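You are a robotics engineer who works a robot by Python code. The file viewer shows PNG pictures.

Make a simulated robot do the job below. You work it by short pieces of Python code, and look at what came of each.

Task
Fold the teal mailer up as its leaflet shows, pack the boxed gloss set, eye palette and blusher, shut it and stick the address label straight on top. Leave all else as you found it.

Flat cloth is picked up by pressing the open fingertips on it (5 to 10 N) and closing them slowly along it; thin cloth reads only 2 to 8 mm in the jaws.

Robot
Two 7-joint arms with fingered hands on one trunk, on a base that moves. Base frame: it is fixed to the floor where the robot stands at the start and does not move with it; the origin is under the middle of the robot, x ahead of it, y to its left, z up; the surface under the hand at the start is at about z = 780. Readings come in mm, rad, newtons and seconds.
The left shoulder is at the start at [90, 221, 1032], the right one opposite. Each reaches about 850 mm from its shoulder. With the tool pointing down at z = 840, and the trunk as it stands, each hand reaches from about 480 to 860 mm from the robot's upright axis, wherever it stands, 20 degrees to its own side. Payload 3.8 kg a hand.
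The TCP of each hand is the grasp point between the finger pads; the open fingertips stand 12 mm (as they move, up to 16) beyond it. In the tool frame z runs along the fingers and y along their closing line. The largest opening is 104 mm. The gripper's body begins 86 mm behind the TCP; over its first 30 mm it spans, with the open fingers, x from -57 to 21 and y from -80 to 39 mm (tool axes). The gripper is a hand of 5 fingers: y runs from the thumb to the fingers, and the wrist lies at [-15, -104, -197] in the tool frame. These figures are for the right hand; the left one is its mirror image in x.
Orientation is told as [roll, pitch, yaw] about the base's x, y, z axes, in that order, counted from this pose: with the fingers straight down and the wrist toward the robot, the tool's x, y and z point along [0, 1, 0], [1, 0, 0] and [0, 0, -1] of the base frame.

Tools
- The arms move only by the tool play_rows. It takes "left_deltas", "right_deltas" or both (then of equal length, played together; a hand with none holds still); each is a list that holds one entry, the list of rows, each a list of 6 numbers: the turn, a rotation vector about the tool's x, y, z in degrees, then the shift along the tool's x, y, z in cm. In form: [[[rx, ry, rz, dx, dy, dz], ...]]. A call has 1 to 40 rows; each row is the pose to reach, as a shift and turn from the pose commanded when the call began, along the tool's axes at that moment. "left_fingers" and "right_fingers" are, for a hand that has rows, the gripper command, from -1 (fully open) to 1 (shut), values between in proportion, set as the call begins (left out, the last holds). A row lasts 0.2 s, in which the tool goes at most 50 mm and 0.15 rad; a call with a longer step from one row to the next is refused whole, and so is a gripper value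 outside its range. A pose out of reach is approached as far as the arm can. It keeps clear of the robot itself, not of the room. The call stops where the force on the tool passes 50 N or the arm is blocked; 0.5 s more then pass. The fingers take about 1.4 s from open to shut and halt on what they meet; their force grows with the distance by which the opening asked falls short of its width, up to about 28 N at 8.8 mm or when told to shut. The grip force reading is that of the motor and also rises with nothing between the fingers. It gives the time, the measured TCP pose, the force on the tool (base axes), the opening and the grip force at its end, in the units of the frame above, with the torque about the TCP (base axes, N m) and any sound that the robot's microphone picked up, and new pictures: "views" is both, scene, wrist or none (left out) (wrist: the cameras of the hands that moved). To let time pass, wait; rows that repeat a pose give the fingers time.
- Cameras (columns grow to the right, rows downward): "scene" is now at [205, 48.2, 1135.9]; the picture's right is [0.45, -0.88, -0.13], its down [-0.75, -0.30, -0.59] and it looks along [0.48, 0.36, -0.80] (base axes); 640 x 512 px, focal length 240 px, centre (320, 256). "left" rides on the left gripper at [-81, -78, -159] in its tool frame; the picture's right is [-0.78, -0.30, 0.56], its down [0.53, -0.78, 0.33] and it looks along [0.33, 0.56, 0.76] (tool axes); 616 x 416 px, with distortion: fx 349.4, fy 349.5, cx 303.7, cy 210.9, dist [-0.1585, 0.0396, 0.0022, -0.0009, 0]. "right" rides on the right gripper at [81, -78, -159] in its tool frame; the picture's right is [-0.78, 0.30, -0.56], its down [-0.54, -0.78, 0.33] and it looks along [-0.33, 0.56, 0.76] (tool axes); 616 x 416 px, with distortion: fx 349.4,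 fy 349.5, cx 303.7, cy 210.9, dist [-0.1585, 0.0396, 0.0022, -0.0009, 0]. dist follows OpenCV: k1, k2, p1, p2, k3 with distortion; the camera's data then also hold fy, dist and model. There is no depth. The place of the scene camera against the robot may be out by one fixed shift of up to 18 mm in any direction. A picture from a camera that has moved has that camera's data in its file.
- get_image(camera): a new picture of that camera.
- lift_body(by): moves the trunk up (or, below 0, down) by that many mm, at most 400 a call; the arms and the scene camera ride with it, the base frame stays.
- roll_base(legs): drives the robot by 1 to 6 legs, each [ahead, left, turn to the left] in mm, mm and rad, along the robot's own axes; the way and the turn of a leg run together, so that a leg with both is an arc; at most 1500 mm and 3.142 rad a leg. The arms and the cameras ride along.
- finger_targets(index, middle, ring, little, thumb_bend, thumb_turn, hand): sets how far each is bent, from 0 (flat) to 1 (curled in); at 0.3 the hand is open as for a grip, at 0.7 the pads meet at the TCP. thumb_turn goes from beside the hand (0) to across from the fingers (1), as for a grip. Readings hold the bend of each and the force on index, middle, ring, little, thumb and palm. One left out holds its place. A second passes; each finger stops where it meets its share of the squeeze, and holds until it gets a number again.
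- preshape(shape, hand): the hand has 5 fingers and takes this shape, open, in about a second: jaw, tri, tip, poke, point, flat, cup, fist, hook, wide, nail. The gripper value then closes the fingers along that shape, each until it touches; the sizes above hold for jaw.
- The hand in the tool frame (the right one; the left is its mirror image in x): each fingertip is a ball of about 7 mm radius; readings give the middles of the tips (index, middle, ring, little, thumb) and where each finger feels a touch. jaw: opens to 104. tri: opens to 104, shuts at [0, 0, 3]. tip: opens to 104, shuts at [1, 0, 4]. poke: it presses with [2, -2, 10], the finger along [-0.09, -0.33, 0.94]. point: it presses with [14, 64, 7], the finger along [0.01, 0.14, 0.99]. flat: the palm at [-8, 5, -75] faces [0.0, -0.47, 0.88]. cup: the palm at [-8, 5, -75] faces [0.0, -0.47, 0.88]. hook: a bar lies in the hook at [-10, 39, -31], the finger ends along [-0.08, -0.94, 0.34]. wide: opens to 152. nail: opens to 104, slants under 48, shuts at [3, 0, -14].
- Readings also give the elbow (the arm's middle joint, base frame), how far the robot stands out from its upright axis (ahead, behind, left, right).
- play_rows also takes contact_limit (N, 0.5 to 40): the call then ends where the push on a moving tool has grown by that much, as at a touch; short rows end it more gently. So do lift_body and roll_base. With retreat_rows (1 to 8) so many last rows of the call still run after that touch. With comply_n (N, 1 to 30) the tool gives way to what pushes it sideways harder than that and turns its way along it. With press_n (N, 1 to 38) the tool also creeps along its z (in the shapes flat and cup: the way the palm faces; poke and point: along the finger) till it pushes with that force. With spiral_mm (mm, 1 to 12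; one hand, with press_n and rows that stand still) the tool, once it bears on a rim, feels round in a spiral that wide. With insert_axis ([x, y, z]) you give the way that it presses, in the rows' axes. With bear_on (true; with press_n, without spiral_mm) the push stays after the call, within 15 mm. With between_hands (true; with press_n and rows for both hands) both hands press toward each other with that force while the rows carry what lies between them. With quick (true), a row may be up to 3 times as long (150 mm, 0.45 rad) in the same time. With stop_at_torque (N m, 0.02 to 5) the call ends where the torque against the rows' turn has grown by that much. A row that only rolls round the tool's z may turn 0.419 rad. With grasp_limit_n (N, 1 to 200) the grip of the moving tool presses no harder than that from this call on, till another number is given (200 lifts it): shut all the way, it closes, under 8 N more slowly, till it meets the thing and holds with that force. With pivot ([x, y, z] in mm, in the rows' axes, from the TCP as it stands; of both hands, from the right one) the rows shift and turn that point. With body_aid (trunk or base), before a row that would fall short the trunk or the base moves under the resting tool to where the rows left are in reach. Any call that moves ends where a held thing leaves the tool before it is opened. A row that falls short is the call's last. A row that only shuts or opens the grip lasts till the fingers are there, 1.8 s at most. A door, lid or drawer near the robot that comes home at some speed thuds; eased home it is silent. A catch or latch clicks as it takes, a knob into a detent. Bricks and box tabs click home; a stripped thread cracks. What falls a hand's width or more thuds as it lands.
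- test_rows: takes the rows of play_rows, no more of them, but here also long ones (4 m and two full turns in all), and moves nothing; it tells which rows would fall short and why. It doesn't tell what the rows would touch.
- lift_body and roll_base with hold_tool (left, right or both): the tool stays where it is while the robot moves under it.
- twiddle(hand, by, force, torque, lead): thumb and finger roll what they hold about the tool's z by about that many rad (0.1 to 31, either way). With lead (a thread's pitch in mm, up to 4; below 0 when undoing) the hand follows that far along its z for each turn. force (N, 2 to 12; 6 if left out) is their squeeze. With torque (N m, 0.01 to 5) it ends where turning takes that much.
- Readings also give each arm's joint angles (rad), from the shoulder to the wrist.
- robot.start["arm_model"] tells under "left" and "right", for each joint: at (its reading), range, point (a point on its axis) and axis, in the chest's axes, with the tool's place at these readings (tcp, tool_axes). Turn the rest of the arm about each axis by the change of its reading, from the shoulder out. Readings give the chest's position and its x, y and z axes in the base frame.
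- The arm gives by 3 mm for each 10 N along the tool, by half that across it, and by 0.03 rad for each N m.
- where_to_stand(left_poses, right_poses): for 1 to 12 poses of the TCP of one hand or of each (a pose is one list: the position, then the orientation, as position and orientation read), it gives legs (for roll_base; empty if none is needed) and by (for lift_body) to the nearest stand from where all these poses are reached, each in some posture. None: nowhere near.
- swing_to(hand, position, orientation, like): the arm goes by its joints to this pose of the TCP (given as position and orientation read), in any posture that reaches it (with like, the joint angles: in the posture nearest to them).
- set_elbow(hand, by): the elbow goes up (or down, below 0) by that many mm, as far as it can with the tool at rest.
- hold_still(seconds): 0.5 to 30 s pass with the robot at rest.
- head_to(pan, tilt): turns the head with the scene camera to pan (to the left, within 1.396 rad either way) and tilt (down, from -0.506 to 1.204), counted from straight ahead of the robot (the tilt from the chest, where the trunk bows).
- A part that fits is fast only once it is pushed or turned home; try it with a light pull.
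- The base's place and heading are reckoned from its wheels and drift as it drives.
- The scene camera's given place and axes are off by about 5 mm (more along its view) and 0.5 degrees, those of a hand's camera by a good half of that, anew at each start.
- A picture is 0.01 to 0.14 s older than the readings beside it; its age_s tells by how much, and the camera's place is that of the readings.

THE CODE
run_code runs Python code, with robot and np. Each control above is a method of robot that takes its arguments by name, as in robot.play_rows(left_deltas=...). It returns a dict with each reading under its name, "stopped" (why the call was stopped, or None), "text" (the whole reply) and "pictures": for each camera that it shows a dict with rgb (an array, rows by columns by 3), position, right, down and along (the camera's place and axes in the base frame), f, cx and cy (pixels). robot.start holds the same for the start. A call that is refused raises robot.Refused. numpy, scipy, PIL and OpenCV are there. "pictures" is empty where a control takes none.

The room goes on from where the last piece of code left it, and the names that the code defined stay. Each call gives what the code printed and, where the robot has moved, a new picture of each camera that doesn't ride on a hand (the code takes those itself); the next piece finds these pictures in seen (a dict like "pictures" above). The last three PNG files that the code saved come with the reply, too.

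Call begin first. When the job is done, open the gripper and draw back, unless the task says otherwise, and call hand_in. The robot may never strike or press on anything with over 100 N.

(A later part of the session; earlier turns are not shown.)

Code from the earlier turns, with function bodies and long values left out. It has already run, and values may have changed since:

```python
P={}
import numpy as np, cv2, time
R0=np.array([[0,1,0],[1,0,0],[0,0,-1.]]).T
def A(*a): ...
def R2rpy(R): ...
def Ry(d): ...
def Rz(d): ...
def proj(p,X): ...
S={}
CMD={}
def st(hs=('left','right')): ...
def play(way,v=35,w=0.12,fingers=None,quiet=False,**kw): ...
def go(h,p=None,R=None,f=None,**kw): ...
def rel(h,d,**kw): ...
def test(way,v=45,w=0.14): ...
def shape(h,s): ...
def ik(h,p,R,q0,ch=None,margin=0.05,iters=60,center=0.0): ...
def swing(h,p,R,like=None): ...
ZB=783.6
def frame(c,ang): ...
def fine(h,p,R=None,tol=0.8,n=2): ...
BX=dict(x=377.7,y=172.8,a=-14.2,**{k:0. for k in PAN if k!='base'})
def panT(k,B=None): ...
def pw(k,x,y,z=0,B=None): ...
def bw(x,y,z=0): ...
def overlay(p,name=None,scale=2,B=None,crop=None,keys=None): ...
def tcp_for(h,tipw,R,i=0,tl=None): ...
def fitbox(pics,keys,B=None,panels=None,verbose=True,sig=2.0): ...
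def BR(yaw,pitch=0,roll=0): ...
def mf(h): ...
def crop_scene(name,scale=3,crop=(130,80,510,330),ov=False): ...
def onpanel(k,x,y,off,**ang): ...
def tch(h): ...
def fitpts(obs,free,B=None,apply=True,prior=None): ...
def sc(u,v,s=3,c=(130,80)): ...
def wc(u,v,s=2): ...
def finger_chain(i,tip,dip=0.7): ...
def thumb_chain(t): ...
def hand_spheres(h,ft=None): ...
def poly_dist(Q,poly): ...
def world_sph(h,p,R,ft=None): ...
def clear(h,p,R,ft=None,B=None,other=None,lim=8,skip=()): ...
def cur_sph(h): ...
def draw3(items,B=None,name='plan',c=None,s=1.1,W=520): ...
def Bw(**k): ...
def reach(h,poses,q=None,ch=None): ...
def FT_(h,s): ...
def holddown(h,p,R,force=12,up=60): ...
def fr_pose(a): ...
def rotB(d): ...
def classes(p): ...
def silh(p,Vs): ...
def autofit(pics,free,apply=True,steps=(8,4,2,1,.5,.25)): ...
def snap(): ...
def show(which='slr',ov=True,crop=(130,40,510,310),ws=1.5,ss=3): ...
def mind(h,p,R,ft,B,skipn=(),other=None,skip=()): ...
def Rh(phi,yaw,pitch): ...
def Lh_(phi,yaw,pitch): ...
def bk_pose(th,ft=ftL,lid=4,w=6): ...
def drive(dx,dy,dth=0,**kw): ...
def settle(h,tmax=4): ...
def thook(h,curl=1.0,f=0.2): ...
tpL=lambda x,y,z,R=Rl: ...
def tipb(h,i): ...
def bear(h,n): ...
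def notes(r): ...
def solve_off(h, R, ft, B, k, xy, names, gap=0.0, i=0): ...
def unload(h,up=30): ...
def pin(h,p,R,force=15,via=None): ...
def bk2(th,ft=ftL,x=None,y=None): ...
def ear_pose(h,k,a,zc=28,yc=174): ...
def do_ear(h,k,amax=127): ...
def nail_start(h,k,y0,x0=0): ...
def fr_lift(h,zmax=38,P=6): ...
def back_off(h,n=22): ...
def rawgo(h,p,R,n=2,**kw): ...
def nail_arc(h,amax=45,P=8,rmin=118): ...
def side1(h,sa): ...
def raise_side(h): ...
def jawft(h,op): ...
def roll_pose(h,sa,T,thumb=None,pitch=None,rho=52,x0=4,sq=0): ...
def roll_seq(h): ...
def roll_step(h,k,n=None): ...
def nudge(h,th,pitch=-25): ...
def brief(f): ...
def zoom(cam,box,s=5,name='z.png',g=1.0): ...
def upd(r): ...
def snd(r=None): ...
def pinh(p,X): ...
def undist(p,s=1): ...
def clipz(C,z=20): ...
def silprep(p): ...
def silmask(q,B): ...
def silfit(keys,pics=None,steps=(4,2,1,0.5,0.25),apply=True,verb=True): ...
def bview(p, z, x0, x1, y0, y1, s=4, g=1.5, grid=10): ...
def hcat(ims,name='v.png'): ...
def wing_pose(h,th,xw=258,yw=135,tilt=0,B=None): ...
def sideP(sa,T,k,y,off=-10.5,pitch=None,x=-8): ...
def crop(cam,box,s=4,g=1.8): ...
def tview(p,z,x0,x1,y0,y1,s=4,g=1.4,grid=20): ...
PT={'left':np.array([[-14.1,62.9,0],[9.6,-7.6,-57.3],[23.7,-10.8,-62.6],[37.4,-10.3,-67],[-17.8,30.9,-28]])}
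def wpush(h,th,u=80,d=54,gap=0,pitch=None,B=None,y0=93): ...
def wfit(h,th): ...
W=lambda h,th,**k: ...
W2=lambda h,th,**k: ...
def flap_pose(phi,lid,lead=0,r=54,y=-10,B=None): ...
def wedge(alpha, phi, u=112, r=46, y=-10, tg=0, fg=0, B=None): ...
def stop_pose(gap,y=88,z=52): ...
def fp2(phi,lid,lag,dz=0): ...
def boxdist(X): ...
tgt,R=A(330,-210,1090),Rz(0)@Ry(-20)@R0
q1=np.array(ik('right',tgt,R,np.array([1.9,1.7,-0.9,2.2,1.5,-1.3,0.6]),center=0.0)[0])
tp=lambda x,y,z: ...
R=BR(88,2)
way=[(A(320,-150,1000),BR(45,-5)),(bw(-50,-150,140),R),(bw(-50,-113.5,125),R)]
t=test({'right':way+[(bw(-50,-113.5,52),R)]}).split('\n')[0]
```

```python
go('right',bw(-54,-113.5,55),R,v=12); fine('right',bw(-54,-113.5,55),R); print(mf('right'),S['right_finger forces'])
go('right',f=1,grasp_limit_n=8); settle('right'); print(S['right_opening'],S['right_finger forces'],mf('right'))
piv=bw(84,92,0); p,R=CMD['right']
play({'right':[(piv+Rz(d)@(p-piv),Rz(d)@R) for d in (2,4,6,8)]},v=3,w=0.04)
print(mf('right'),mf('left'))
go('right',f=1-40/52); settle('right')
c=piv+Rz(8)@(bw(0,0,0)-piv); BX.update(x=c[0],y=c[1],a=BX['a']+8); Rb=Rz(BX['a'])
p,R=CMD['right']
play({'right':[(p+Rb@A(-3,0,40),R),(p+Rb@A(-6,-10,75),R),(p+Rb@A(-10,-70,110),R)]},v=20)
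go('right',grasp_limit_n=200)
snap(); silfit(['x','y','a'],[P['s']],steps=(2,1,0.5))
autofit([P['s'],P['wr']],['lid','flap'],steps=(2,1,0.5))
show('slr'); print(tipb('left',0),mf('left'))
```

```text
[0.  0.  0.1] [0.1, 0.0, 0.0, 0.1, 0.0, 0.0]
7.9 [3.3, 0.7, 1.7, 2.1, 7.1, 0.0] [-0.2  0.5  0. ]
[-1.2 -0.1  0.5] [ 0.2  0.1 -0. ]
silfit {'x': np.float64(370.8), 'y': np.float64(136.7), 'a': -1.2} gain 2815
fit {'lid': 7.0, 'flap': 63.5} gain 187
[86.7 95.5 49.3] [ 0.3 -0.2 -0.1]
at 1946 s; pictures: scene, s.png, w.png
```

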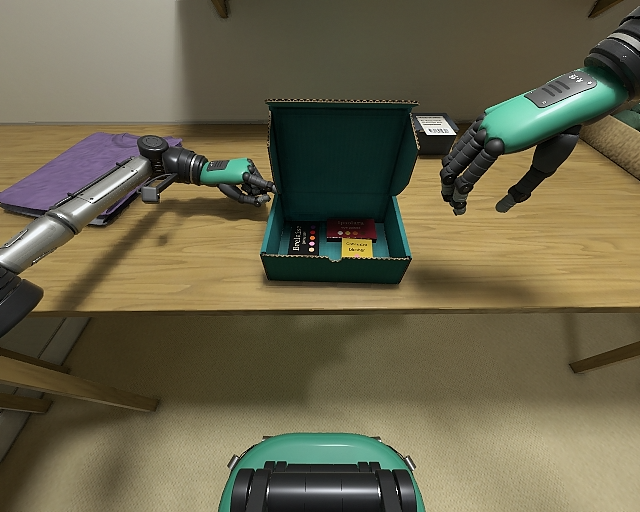

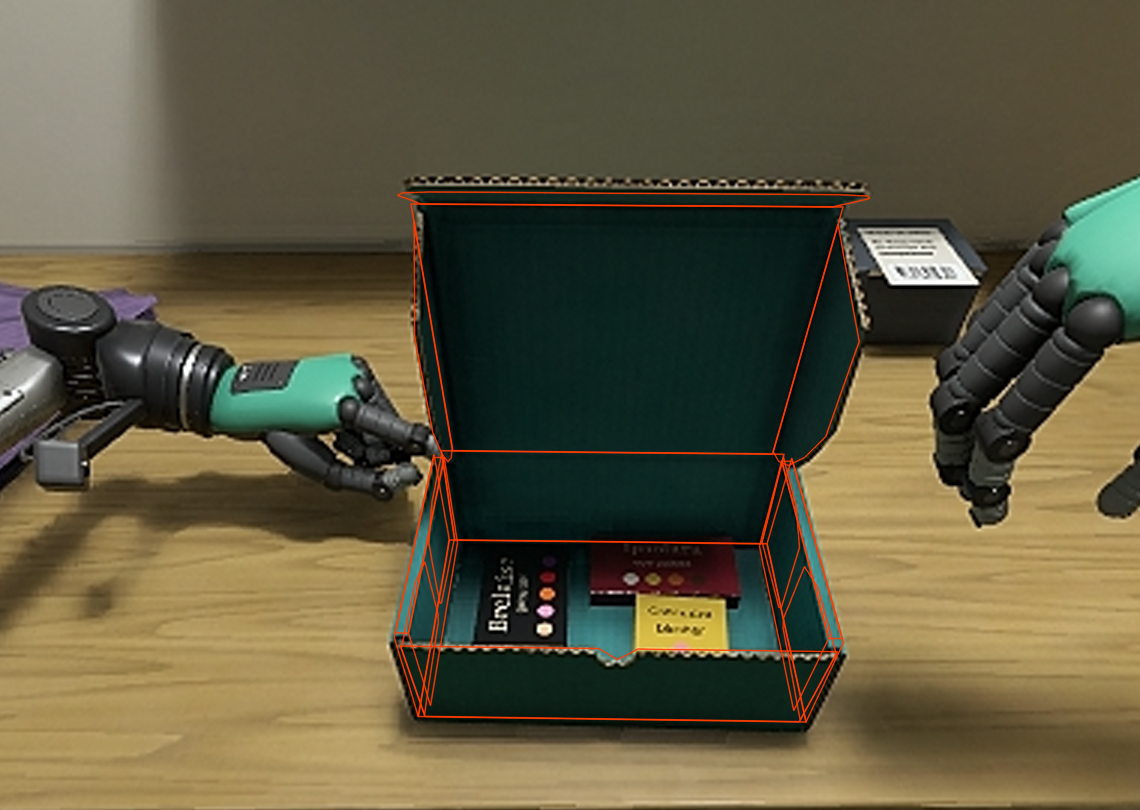

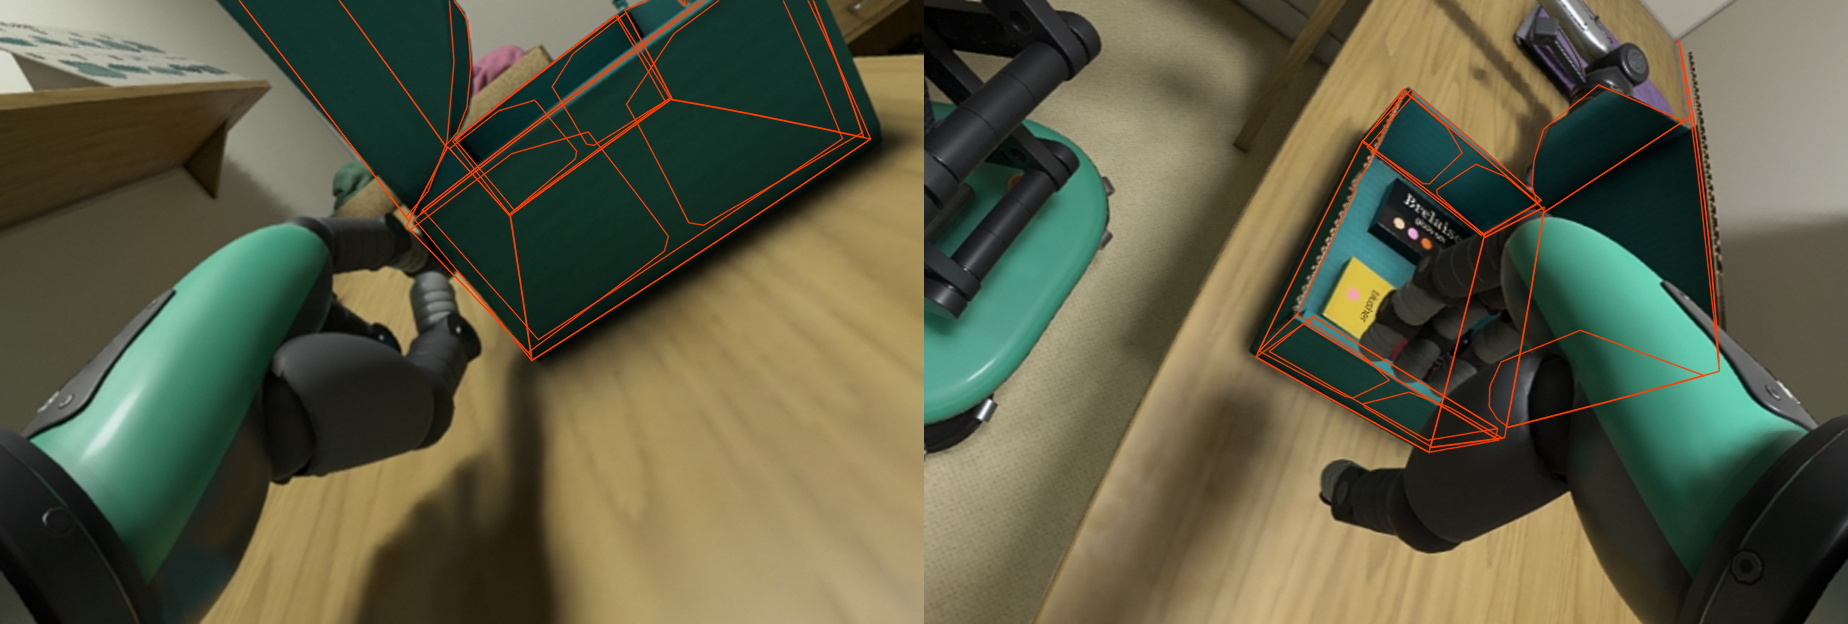

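```python
BX.update(x=368.3,y=136.7,flap=63,lid=7); Rb=Rz(BX['a'])
def stop_pose(gap,y=78,z=56):
    R=BR(-94,-35); return tcp_for('left',pw('back',77+z,y,-(10.2+gap)),R,tl=PT['left'][0]),R
p,R=stop_pose(5); print(clear('left',p,R,ft=PT['left'],lim=14)); print(test({'left':[(p,R)]}).split('\n')[0])
rel('left',Rb@A(6,0,0),v=3)
go('left',p,R,v=4); fine('left',p,R); print(tipb('left',0),mf('left'))
def wedge2(alpha,phi,tg=0,fg=0,B=None):
    u=np.interp(alpha,(30,60,88),(112,120,126))
    return wedge(alpha,phi,u=u,r=48,y=45,tg=tg,fg=fg,B=B)
seqC=[(87,64),(82,68),(76,72),(69,77),(62,83),(55,90),(48,97),(42,102),(36,105),(31,106),(27,106),(23,106)]
oth=cur_sph('left')
for a in seqC:
    p,R,op,B,ft=wedge2(*a); print(a,p.round(0),np.degrees(R2rpy(R)).round(0),round(op),clear('right',p,R,ft=ft,B=B,other=oth,lim=9),'tip',(Rb.T@(pw('flap',371,0,-2.6,B)-bw(0,0,0))).round(0))
p,R,op,B,ft=wedge2(87,63,tg=12,fg=10); print(op)
pre=[(A(330,-80,1050),BR(50,0)),(A(380,60,1110),BR(15,10)),(p-60*R[:,2],R),(p,R)]
for pp,RR in pre: print(clear('right',pp,RR,ft=jawft('right',op),lim=30))
print(test({'right':pre+[wedge2(*a)[:2] for a in seqC]}).split('\n')[0])
print(reach('right',pre+[wedge2(*a)[:2] for a in seqC]))
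```

```text
idx3/back:6 idx2/back:6 idx2/lid:7 th3/back:7 th3/beL:7 idx1/lid:8 idx1/back:9 idx3/lid:9 idx2/wL:9
every row is in reach
[96.5 79.  53.6] [ 0.  -0.3  0.5]
(87, 64) [ 432.  180. 1013.] [ 0. 45. -1.] 59 mid3/lid:0 idx3/lid:1 th3/flap:2 ring3/lid:4 tip [ 12.   0. 254.]
(82, 68) [ 418.  181. 1009.] [-0. 38. -1.] 59 mid3/lid:0 idx3/lid:1 th3/flap:2 ring3/lid:4 tip [ -5.   0. 243.]
(76, 72) [ 402.  181. 1002.] [ 0. 30. -1.] 59 mid3/lid:0 idx3/lid:1 th3/flap:2 ring3/lid:4 tip [-23.   0. 228.]
(69, 77) [384. 181. 992.] [ 0. 21. -1.] 59 mid3/lid:0 idx3/lid:1 th3/flap:2 ring3/lid:4 tip [-40.  -0. 208.]
(62, 83) [369. 182. 980.] [ 0. 11. -1.] 58 mid3/lid:0 idx3/lid:1 th3/flap:2 ring3/lid:3 tip [-54.   0. 185.]
(55, 90) [356. 182. 966.] [ 0.  1. -1.] 57 mid3/lid:0 idx3/lid:1 th3/flap:2 ring3/lid:3 tip [-62.   0. 160.]
(48, 97) [346. 182. 950.] [  0. -10.  -1.] 55 mid3/lid:0 idx3/lid:1 th3/flap:2 ring3/lid:3 tip [-65.   0. 136.]
(42, 102) [339. 182. 936.] [  0. -18.  -1.] 54 mid3/lid:0 idx3/lid:1 th3/flap:2 ring3/lid:3 tip [-66.  -0. 117.]
(36, 105) [333. 182. 923.] [ -0. -24.  -1.] 54 mid3/lid:0 idx3/lid:1 th3/flap:2 ring3/lid:3 tip [-66.  -0.  99.]
(31, 106) [329. 183. 912.] [ -0. -29.  -1.] 54 mid3/lid:0 idx3/lid:1 th3/flap:2 ring3/lid:3 tip [-67.  -0.  86.]
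(27, 106) [325. 183. 903.] [  0. -33.  -1.] 54 mid3/lid:0 idx3/lid:1 th3/flap:2 ring3/lid:3 tip [-67.  -0.  76.]
(23, 106) [323. 183. 894.] [  0. -37.  -1.] 54 mid3/lid:0 idx3/lid:1 th3/flap:2 ring3/lid:3 th3/front:9 tip [-67.   0.  65.]
69.91056611769474



mid3/lid:10 idx3/lid:11 th3/flap:14 ring3/lid:14 idx3/flap:24 mid3/flap:24 idx2/lid:24 ring3/flap:24 lit3/lid:25
right hand would fall short: row 3, 4, 5 (row 3: joint 6 at its end (1 is at the shoulder); short by 55.0 mm and 0.244 rad; another posture of the arm reaches the last pose; with body_aid the robot looks for a place from which the rows are in reach)
('0.49 0.29 0.05(X47) 0.05(X7) 0.05 0.19 0.29 0.38 0.44 0.45 0.41 0.30 0.23 0.19 0.16 0.11', [2.11, 0.3, -1.88, 2.36, 0.45, -1.89, 2.04])
at 1949 s; pictures: scene
```

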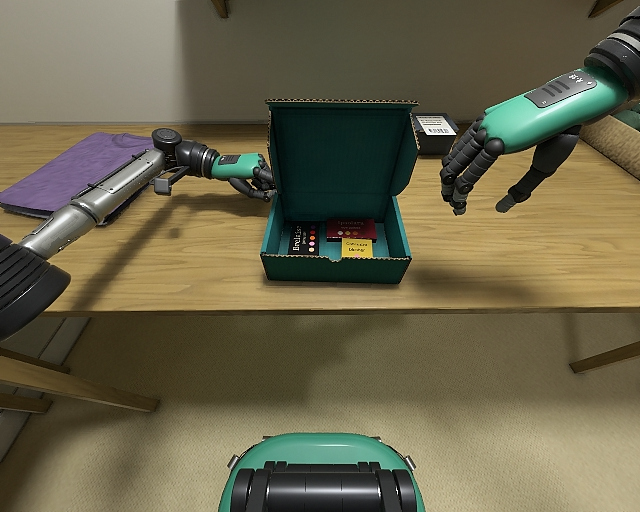

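```python
snap(); 
show('slr',True)
st()
```

```text
L p [484.8 262.3 802.1] rpy [ -0.3 -35.  -94.8] F [0.2 0.6 0.3] op 95.9 ff [0.0, 0.0, 0.0, 0.0, 0.0, 0.0] q [1.4, 0.56, -1.04, 0.89, 2.36, -1.41, -1.55] elb [192.9 514.  929. ]
R p [301.7 -42.  947.4] rpy [ 0.1  1.9 86.9] F [ 0.3  0.6 -0.7] op 37.2 ff [0.0, 0.0, 0.0, 0.0, 0.0, 0.0] q [1.71, 1.23, -1.05, 1.98, 2.09, -1.48, -0.7] elb [  70.7 -327.9 1030.1]
at 1949 s; pictures: s.png, w.png
```

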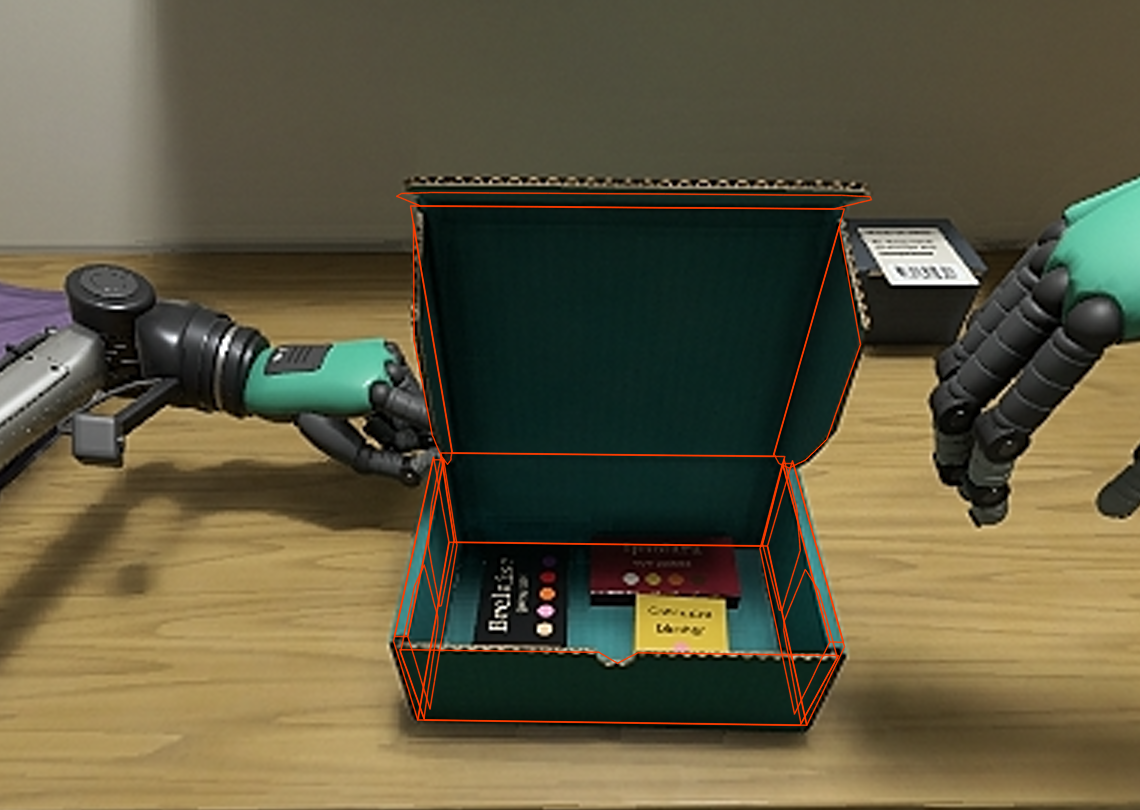

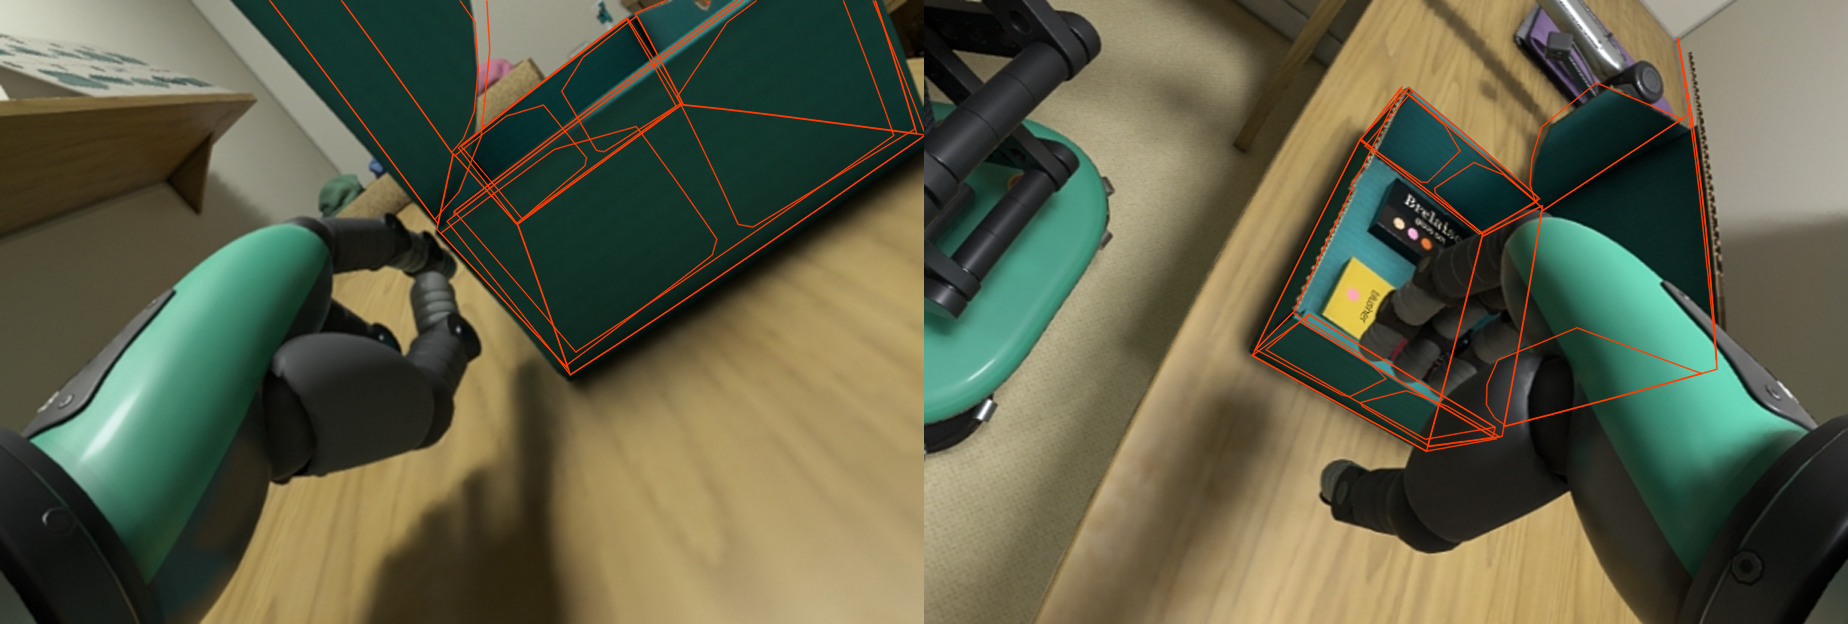

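```python
Rb=Rz(BX['a'])
def tb(p): return (Rb.T@(np.array(p)-A(BX['x'],BX['y'],ZB))).round(1)
for al,ph in seqC:
    p,R,op,B,ft=wedge2(al,ph)
    print(al,ph,tb(p),np.round(R2rpy(R),2),round(op,1),'thumb',tb(p+R@ft[4]),'idx',tb(p+R@ft[0]),'flaptip',tb(pw('flap',371,0,0,B)))
print(tb(pw('lid',302,0,0)),tb(pw('flap',371,0,0)))
print(R0)
```

```text
87 64 [ 62.7  45.  229.5] [ 0.   0.8 -0. ] 58.6 thumb [ 35.1  45.  253.6] idx [ 86.   51.  201.1] flaptip [ 10.9   0.  251.6]
82 68 [ 48.4  45.  225.3] [-0.   0.7 -0. ] 58.8 thumb [ 18.   45.  245.9] idx [ 75.1  51.  199.9] flaptip [ -5.6   0.  240.1]
76 72 [ 32.4  45.  218.7] [ 0.   0.5 -0. ] 58.9 thumb [ -0.6  45.  235. ] idx [ 62.4  51.  197.3] flaptip [-22.9   0.  225.2]
69 77 [ 15.1  45.  208.8] [ 0.   0.4 -0. ] 58.8 thumb [-20.   45.  219.4] idx [ 48.1  51.  192.5] flaptip [-39.9  -0.  205.3]
62 83 [ -0.3  45.  196.4] [ 0.   0.2 -0. ] 58.1 thumb [-36.4  45.  200.8] idx [ 34.7  51.  186.2] flaptip [-52.6   0.  182.5]
55 90 [-13.2  45.  181.9] [ 0.  0. -0.] 57.0 thumb [-49.   45.  179.8] idx [ 22.5  51.  178.1] flaptip [-60.3   0.  158.1]
48 97 [-23.5  45.  166.3] [ 0.  -0.2 -0. ] 55.5 thumb [-57.5  45.  158. ] idx [ 11.6  51.  168.7] flaptip [-63.4  -0.  134.2]
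42 102 [-30.4  45.  152.7] [ 0.  -0.3 -0. ] 54.2 thumb [-62.5  45.  139.9] idx [  3.4  51.  159.7] flaptip [-63.7   0.  115.4]
36 105 [-36.3  45.  139.3] [-0.  -0.4 -0. ] 53.7 thumb [-66.4  45.  123. ] idx [ -3.8  51.  150.1] flaptip [-63.8  -0.   98.6]
31 106 [-40.5  45.  128.1] [-0.  -0.5 -0. ] 53.9 thumb [-69.2  45.  109.4] idx [ -8.9  51.  141.6] flaptip [-64.2  -0.   85.4]
27 106 [-43.8  45.  119.4] [ 0.  -0.6 -0. ] 54.0 thumb [-71.3  45.   98.8] idx [-13.1  51.  135. ] flaptip [-64.6  -0.   75.2]
23 106 [-46.6  45.  110.5] [ 0.  -0.6 -0. ] 54.0 thumb [-72.6  45.   88. ] idx [-17.   51.  128.2] flaptip [-64.3   0.   64.9]
[ 74.4  -0.  224.6] [ 11.3  -0.  252.7]
[[ 0.  1.  0.]
 [ 1.  0.  0.]
 [ 0.  0. -1.]]
at 1949 s; pictures: none, as the robot has not moved
```

```python
YC=52
def pull(alpha,pitch,op,u=128,fg=0,phi=63):
    B=dict(BX); B.update(lid=180-alpha-B['back'],flap=phi)
    Pf=pw('lid',152+u,YC,-(10.2+fg),B); R=BR(0,pitch); ft=jawft('right',op)
    tl=np.array([0,(ft[0][1]+ft[1][1])/2,(ft[0][2]+ft[1][2])/2])
    return Pf-R@tl,R,op,B,ft
def wedge2(alpha,phi,tg=0,fg=0,B=None):
    u=np.interp(alpha,(30,60,88),(112,120,126))
    return wedge(alpha,phi,u=u,r=48,y=YC,tg=tg,fg=fg,B=B)
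steps=[pull(87,20,100,fg=8),pull(87,20,100),pull(80,20,100),pull(73,18,100),pull(66,16,100),pull(60,12,100)]+[wedge2(*a) for a in [(60,63),(55,72),(51,81),(47,90),(42,98),(36,104),(31,106),(27,106),(23,106)]]
for p,R,op,B,ft in steps:
    print(round(180-B['lid']-B['back']),B['flap'],tb(p),np.degrees(R2rpy(R)).round(1),round(op,1),'tip',tb(pw('flap',371,0,0,B)),clear('right',p,R,ft,B,other=cur_sph('left'),lim=6))
p0,R_,op,B,ft=steps[0]
app=[(A(330,-80,1050),BR(50,0)),(A(375,60,1100),BR(15,8)),(p0+A(0,0,75),BR(0,17)),(p0,R_)]
for p,R in app: print(tb(p),clear('right',p,R,jawft('right',100),BX,other=cur_sph('left'),lim=25))
print(test({'right':app}))
print(reach('right',app+[(s[0],s[1]) for s in steps[1:]]))
```

```text
87 63 [ 41.2  52.  226.7] [-0.  20.  -1.2] 100 tip [ 11.3  -0.  252.7] th2/flap:4 th3/flap:6
87 63 [ 33.2  52.  226.3] [-0.  20.  -1.2] 100 tip [ 11.3  -0.  252.7] mid3/lid:0 idx3/lid:1 idx2/lid:1 ring3/lid:2 idx2/flap:3 idx3/flap:5
80 63 [ 17.5  52.  225.7] [-0.  20.  -1.2] 100 tip [ -9.8   0.  242.7] mid3/lid:0 idx3/lid:1 ring3/lid:3 idx2/lid:3 idx2/flap:5
73 63 [  1.3  52.  221.5] [-0.  18.  -1.2] 100 tip [-29.6  -0.  230.2] mid3/lid:0 idx3/lid:1 ring3/lid:3 idx2/lid:4
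66 63 [-14.5  52.  215.3] [-0.  16.  -1.2] 100 tip [-47.7   0.  215.5] mid3/lid:0 idx3/lid:1 ring3/lid:3 idx2/lid:6
60 63 [-28.2  52.  206.3] [ 0.  12.  -1.2] 100 tip [-61.7   0.  201.1] mid3/lid:0 idx3/lid:1 ring3/lid:4
60 63 [ -3.7  52.  201.6] [ 0.  21.6 -1.2] 63.2 tip [-61.7   0.  201.1] mid3/lid:0 idx3/lid:1 th3/flap:2 ring3/lid:4
55 72 [-14.3  52.  189.3] [ 0.  11.7 -1.2] 62.3 tip [-69.8  -0.  177.5] mid3/lid:0 idx3/lid:1 th3/flap:2 ring3/lid:4
51 81 [-21.2  52.  178.2] [ 0.   2.7 -1.2] 60.6 tip [-71.9  -0.  156.9] mid3/lid:0 idx3/lid:1 th3/flap:2 ring3/lid:4
47 90 [-26.4  52.  166.9] [-0.  -6.1 -1.2] 58.3 tip [-70.5   0.  137.5] mid3/lid:0 idx3/lid:1 th3/flap:2 ring3/lid:3
42 98 [-31.5  52.  153.9] [  0.  -15.1  -1.2] 55.9 tip [-67.8   0.  118. ] mid3/lid:0 idx3/lid:1 th3/flap:2 ring3/lid:3
36 104 [-36.6  52.  139.5] [  0.  -23.7  -1.2] 54.1 tip [-65.   0.  99.] mid3/lid:0 idx3/lid:1 th3/flap:2 ring3/lid:3
31 106 [-40.5  52.  128.1] [ -0.  -28.9  -1.2] 53.9 tip [-64.2  -0.   85.4] mid3/lid:0 idx3/lid:1 th3/flap:2 ring3/lid:3
27 106 [-43.8  52.  119.4] [  0.  -32.7  -1.2] 54.0 tip [-64.6  -0.   75.2] mid3/lid:0 idx3/lid:1 th3/flap:2 ring3/lid:3
23 106 [-46.6  52.  110.5] [  0.  -36.7  -1.2] 54.0 tip [-64.3   0.   64.9] mid3/lid:0 idx3/lid:1 th3/flap:2 ring3/lid:3
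[ -33.8 -217.5  266.4] 
[  8.3 -76.5 316.4] 
[ 41.2  52.  301.7] 
[ 41.2  52.  226.7] th2/flap:4 th3/flap:6 mid3/lid:8 idx3/lid:9 idx2/lid:9 idx2/flap:10 ring3/lid:10 idx3/flap:12 lit3/lid:16
every row is in reach
right fingertips at the last pose, as now bent (base frame): [[363.0, 309.0, 999.0], [367.0, 293.0, 999.0], [373.0, 278.0, 1002.0], [383.0, 264.0, 1013.0], [315.0, 290.0, 1018.0]]
('0.49 0.32 0.28 0.36 0.36 0.36 0.37 0.39 0.41 0.38 0.44 0.45 0.44 0.34 0.25 0.21 0.18 0.12', [2.13, 0.27, -1.88, 2.34, 0.48, -1.89, 2.06])
at 1949 s; pictures: scene
```

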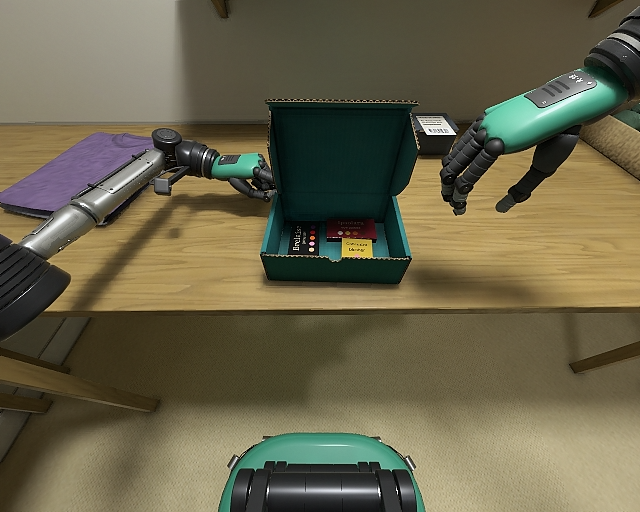

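```python
p,R=stop_pose(0.5)
r=go('left',p,R,v=2,contact_limit=0.8); print(r['stopped'] if r else None); print(tipb('left',0),tch('left'))
s0=pull(87,24,104,u=133,fg=7)
print(clear('right',s0[0],s0[1],s0[4],BX,other=cur_sph('left'),lim=14))
app=[(A(330,-80,1050),BR(50,0)),(A(375,60,1100),BR(15,8)),(s0[0]+A(0,0,60),BR(0,20))]
print(test({'right':app+[(s0[0],s0[1])]}))
r=play({'right':app},fingers={'right':-1}); 
st(); snap(); show('slr',True,crop=(130,0,510,310))
```

```text
None
[91.7 78.  55.8] None
mid3/lid:8 idx3/lid:8 idx2/lid:9 ring3/lid:10 idx2/flap:10 idx3/flap:10 th2/flap:13 th3/flap:14
every row is in reach
right fingertips at the last pose, as now bent (base frame): [[360.0, 308.0, 1006.0], [365.0, 292.0, 1006.0], [371.0, 277.0, 1010.0], [381.0, 263.0, 1020.0], [314.0, 289.0, 1030.0]]
L p [479.5 260.3 803.8] rpy [ -0.3 -34.9 -95.3] F [-0.4 -0.2 -0.1] op 95.9 ff [0.0, 0.0, 0.1, 0.0, 0.1, 0.1] q [1.4, 0.58, -1.06, 0.93, 2.38, -1.4, -1.55] elb [190.7 518.6 930. ]
R p [ 410.6  187.4 1081.1] rpy [-0.2 20.  -1.3] F [ 1.   0.6 -0.2] op 96.5 ff [0.1, 0.1, 0.0, 0.0, 0.1, 0.0] q [2.35, 0.13, -1.45, 1.09, 1.67, -1.8, 0.99] elb [ 205.6  -73.8 1173.7]
at 1954 s; pictures: scene, s.png, w.png
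```

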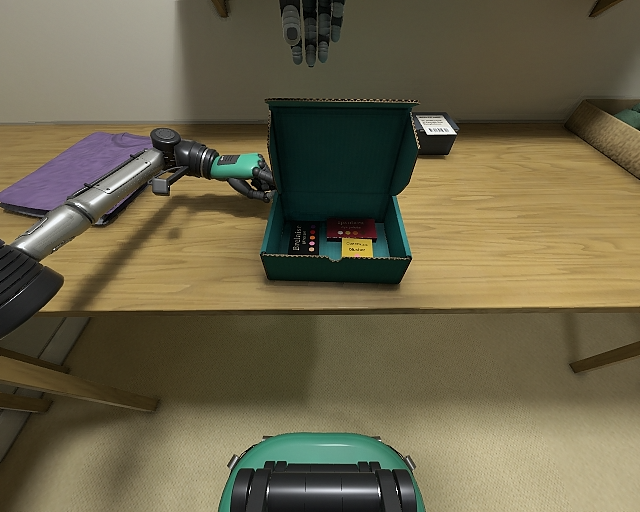

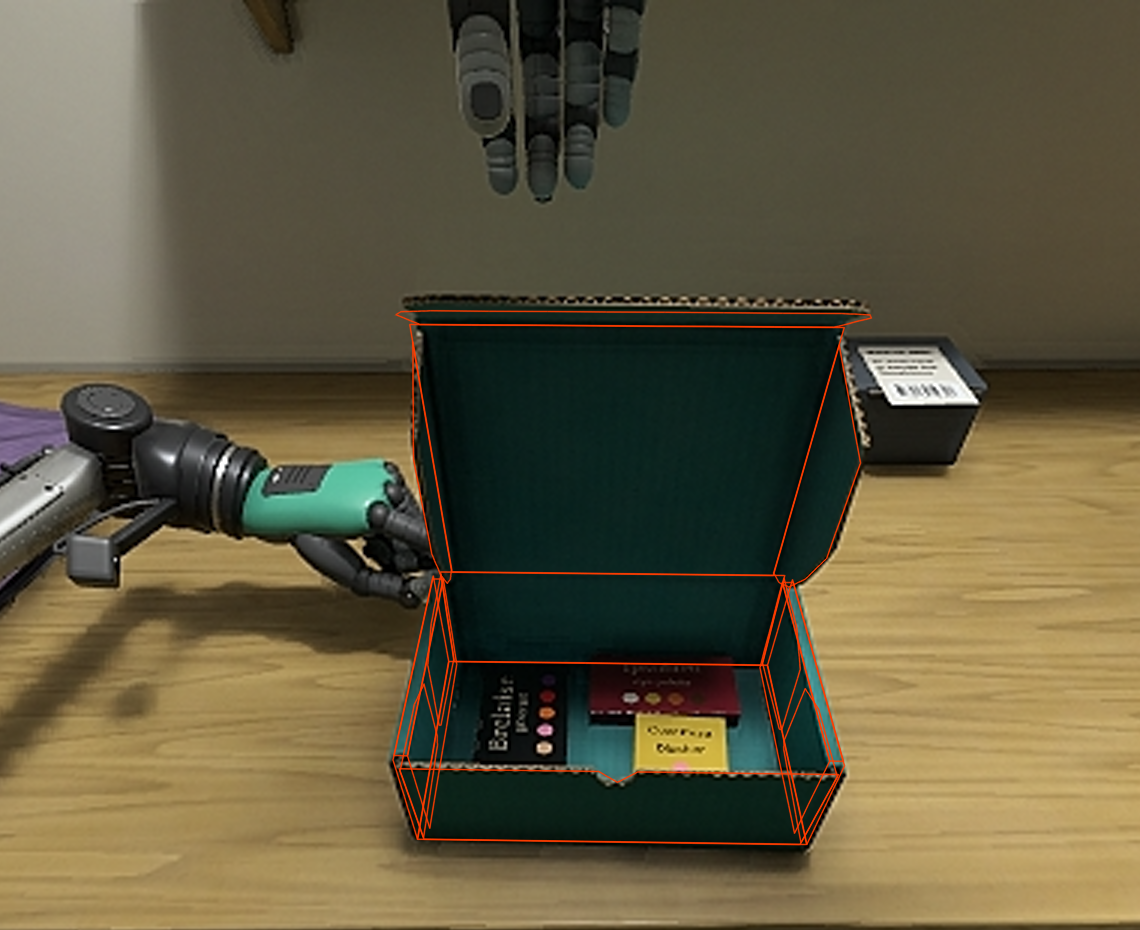

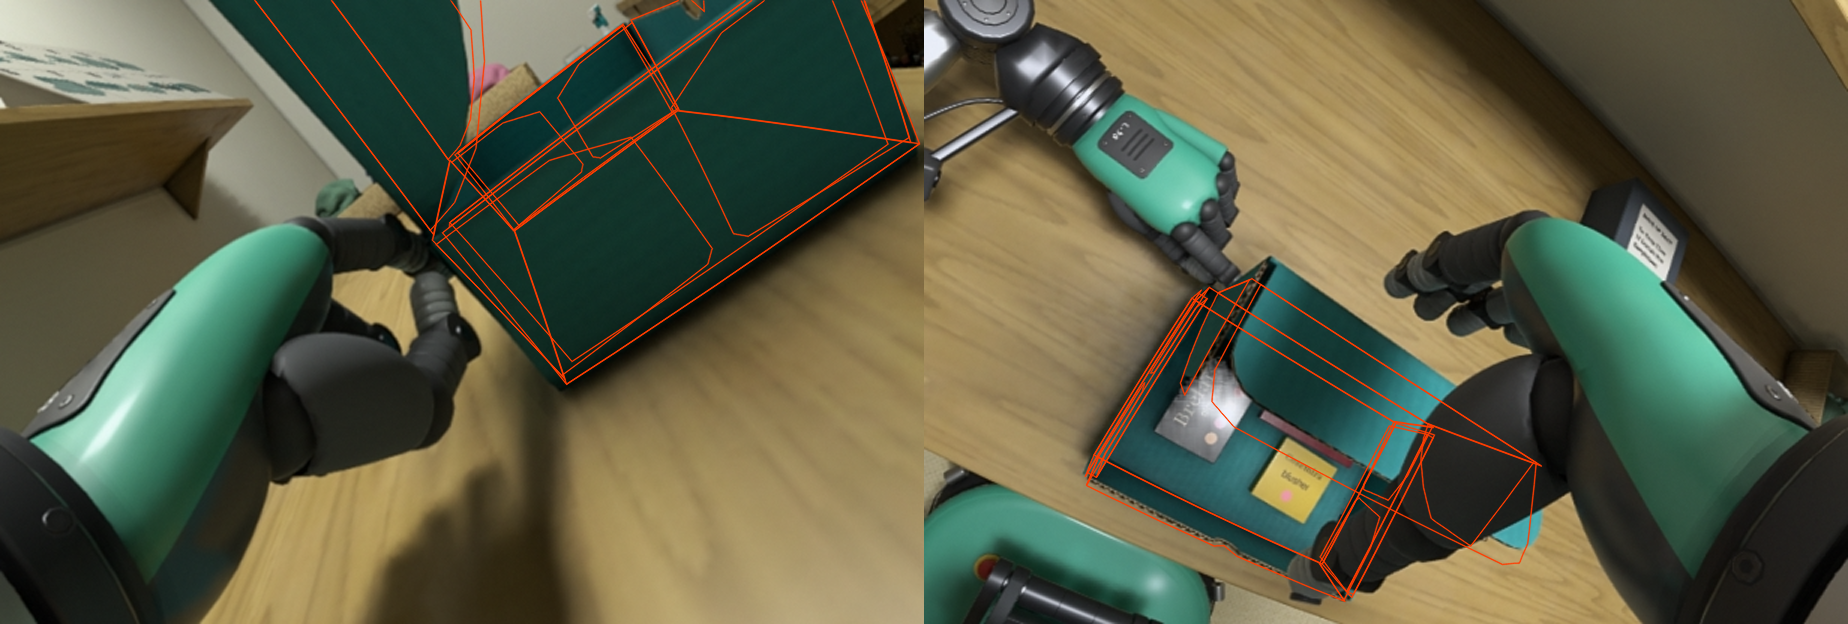

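```python
B1=silfit(['lid','flap'],apply=False)
print(B1['lid'],B1['flap'])
def pj(k,X): return np.round(proj(P[k],X),1)
# corner of lid top left in right cam
for lid in (7,4,2,0,-2,-4):
    B=dict(BX); B['lid']=lid
    print(lid,pj('wr',pw('lid',302,105,0,B)),pj('s',pw('lid',302,105,0,B)),pj('wl',pw('lid',250,105,0,B)),[ (f,pj('wr',pw('flap',371,0,0,dict(B,flap=f))),pj('s',pw('flap',371,0,0,dict(B,flap=f)))) for f in (60,66)])
zoom('wr',(150,140,430,390),4,'z.png',1.3)
```

```text
silfit {'lid': 5.5, 'flap': 65.5} gain 1954
5.5 65.5
7 [218.2 185.4] [266.1 107.7] [170.4   1.1] [(60, array([310.1, 336.5]), array([341.5, 100. ])), (66, array([304.1, 337.7]), array([341.2, 107.1]))]
4 [224.  176.4] [266.9 105.4] [163.1   8.2] [(60, array([318.6, 325.3]), array([341.4,  93.8])), (66, array([312.3, 327.3]), array([341.1, 100.8]))]
2 [227.8 170.5] [267.5 104. ] [158.4  13.2] [(60, array([324.1, 317.6]), array([341.3,  89.9])), (66, array([317.7, 320. ]), array([341. ,  96.9]))]
0 [231.4 164.8] [268.  102.9] [154.   18.3] [(60, array([329.6, 309.6]), array([341.2,  86.4])), (66, array([323. , 312.6]), array([340.9,  93.3]))]
-2 [234.9 159.2] [268.6 101.9] [149.8  23.5] [(60, array([335. , 301.5]), array([341. ,  83.1])), (66, array([328.2, 304.9]), array([340.8,  89.9]))]
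-4 [238.4 153.8] [269.2 101. ] [145.8  28.9] [(60, array([340.2, 293.3]), array([340.9,  80.1])), (66, array([333.3, 297.1]), array([340.7,  86.8]))]
at 1954 s; pictures: z.png
```

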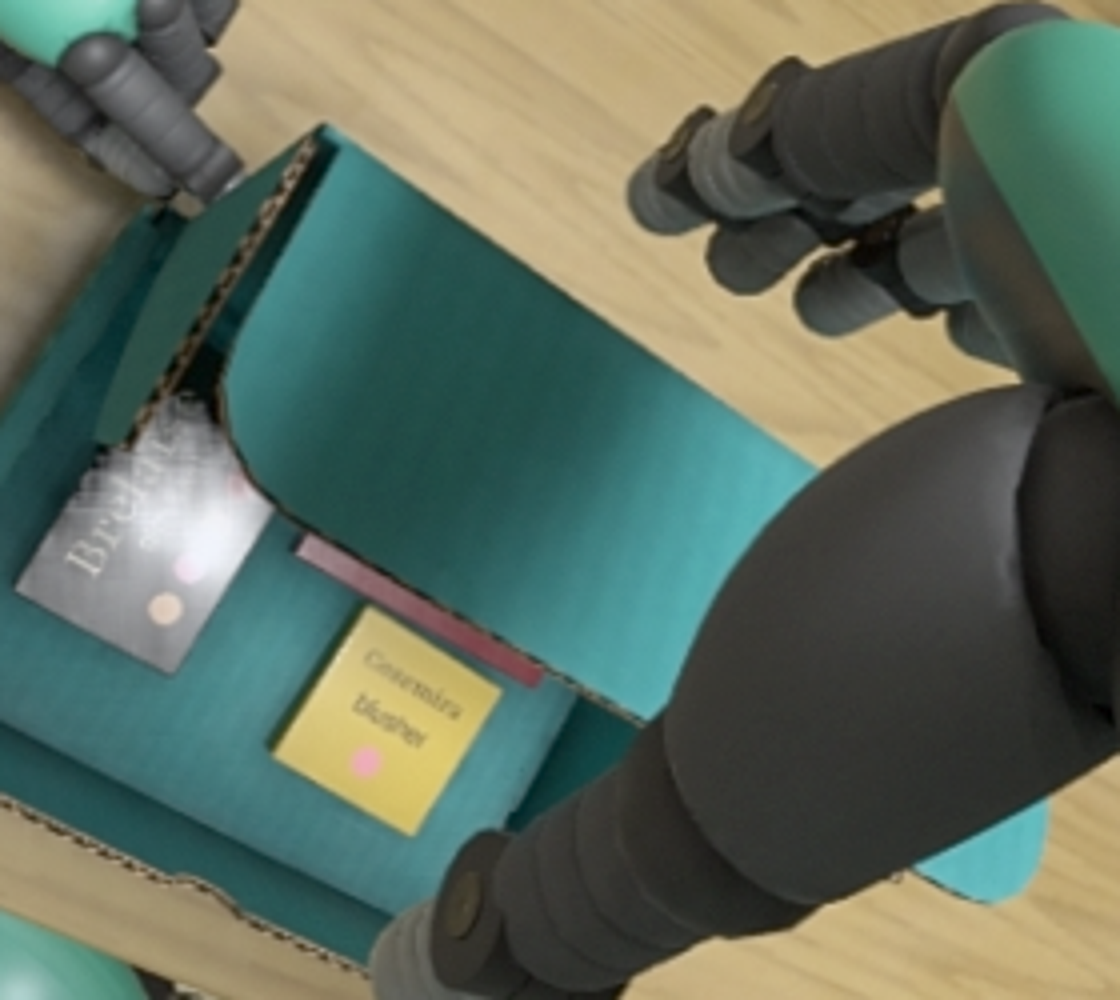

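```python
BX.update(lid=3,flap=66)
s0=pull(91,23,104,u=132,fg=8,phi=66)
print(clear('right',s0[0],s0[1],s0[4],BX,other=cur_sph('left'),lim=14))
seq1=[pull(a,pt,104,u=u,phi=66) for a,pt,u in [(91,23,131),(85,22,129),(79,20,127)]]
way=[(s0[0]+A(0,0,40),s0[1]),(s0[0],s0[1])]
print(test({'right':way+[(s[0],s[1]) for s in seq1]})[:80])
r=play({'right':way},v=15,contact_limit=1.5); print(r['stopped']); st(['right'])
if not r['stopped']:
    for s in seq1:
        r=play({'right':[(s[0],s[1])]},v=5,contact_limit=4); print(r['stopped']); st()
        if r['stopped']: break
    BX.update(lid=s[3]['lid'])
snap(); show('slr',True,crop=(130,0,510,310))
```

```text
mid3/lid:8 idx2/lid:9 idx3/lid:9 idx2/flap:10 idx3/flap:10 ring3/lid:10 th2/flap:11 th3/flap:11
every row is in reach
right fingertips at the last pose, as now bent (base frame
None
R p [ 419.1  186.2 1015.9] rpy [-0.3 22.7 -1.4] F [ 0.1 -0.2  0.7] op 96.5 ff [0.0, 0.0, 0.0, 0.0, 0.1, 0.1] q [2.22, 0.18, -1.47, 1.18, 1.63, -1.73, 1.03] elb [ 220.1  -82.8 1140. ]
None
L p [479.5 262.1 804. ] rpy [ -0.3 -34.9 -95.3] F [-0.1  0.7 -0.7] op 95.9 ff [0.1, 0.0, 0.0, 0.1, 0.1, 0.1] q [1.4, 0.58, -1.06, 0.93, 2.38, -1.4, -1.55] elb [190.7 518.6 930. ]
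R p [ 410.5  188.6 1015.4] rpy [-0.3 22.6 -1.4] F [ 0.7 -0.6 -0.3] op 96.5 ff [0.0, 0.0, 0.0, 0.0, 0.0, 0.0] q [2.22, 0.19, -1.46, 1.22, 1.63, -1.74, 1.06] elb [ 218.5  -88.5 1138. ]
None
L p [479.6 262.  804. ] rpy [ -0.3 -34.9 -95.3] F [0.5 0.5 0. ] op 95.9 ff [0.0, 0.0, 0.0, 0.0, 0.0, 0.1] q [1.4, 0.58, -1.06, 0.93, 2.38, -1.4, -1.55] elb [190.7 518.6 930. ]
R p [ 396.6  190.2 1013.6] rpy [ 0.  21.9 -1.3] F [ 0.7 -0.3  0.3] op 96.5 ff [0.4, 0.2, 0.1, 0.0, 0.0, 0.1] q [2.24, 0.22, -1.48, 1.32, 1.65, -1.72, 1.12] elb [ 215.8  -98.2 1141.5]
None
L p [479.5 262.2 803.9] rpy [ -0.3 -34.9 -95.3] F [-0.2 -0.2 -0.2] op 95.9 ff [0.0, 0.1, 0.0, 0.0, 0.0, 0.0] q [1.4, 0.58, -1.06, 0.93, 2.38, -1.4, -1.55] elb [190.7 518.6 930. ]
R p [ 382.2  188.7 1008.6] rpy [-0.1 19.8 -1.4] F [0.7 0.1 0.1] op 96.3 ff [0.5, 0.2, 0.1, 0.0, 0.0, 0.1] q [2.24, 0.27, -1.47, 1.44, 1.63, -1.71, 1.18] elb [ 210.7 -110.4 1142.5]
at 1963 s; pictures: scene, s.png, w.png
```

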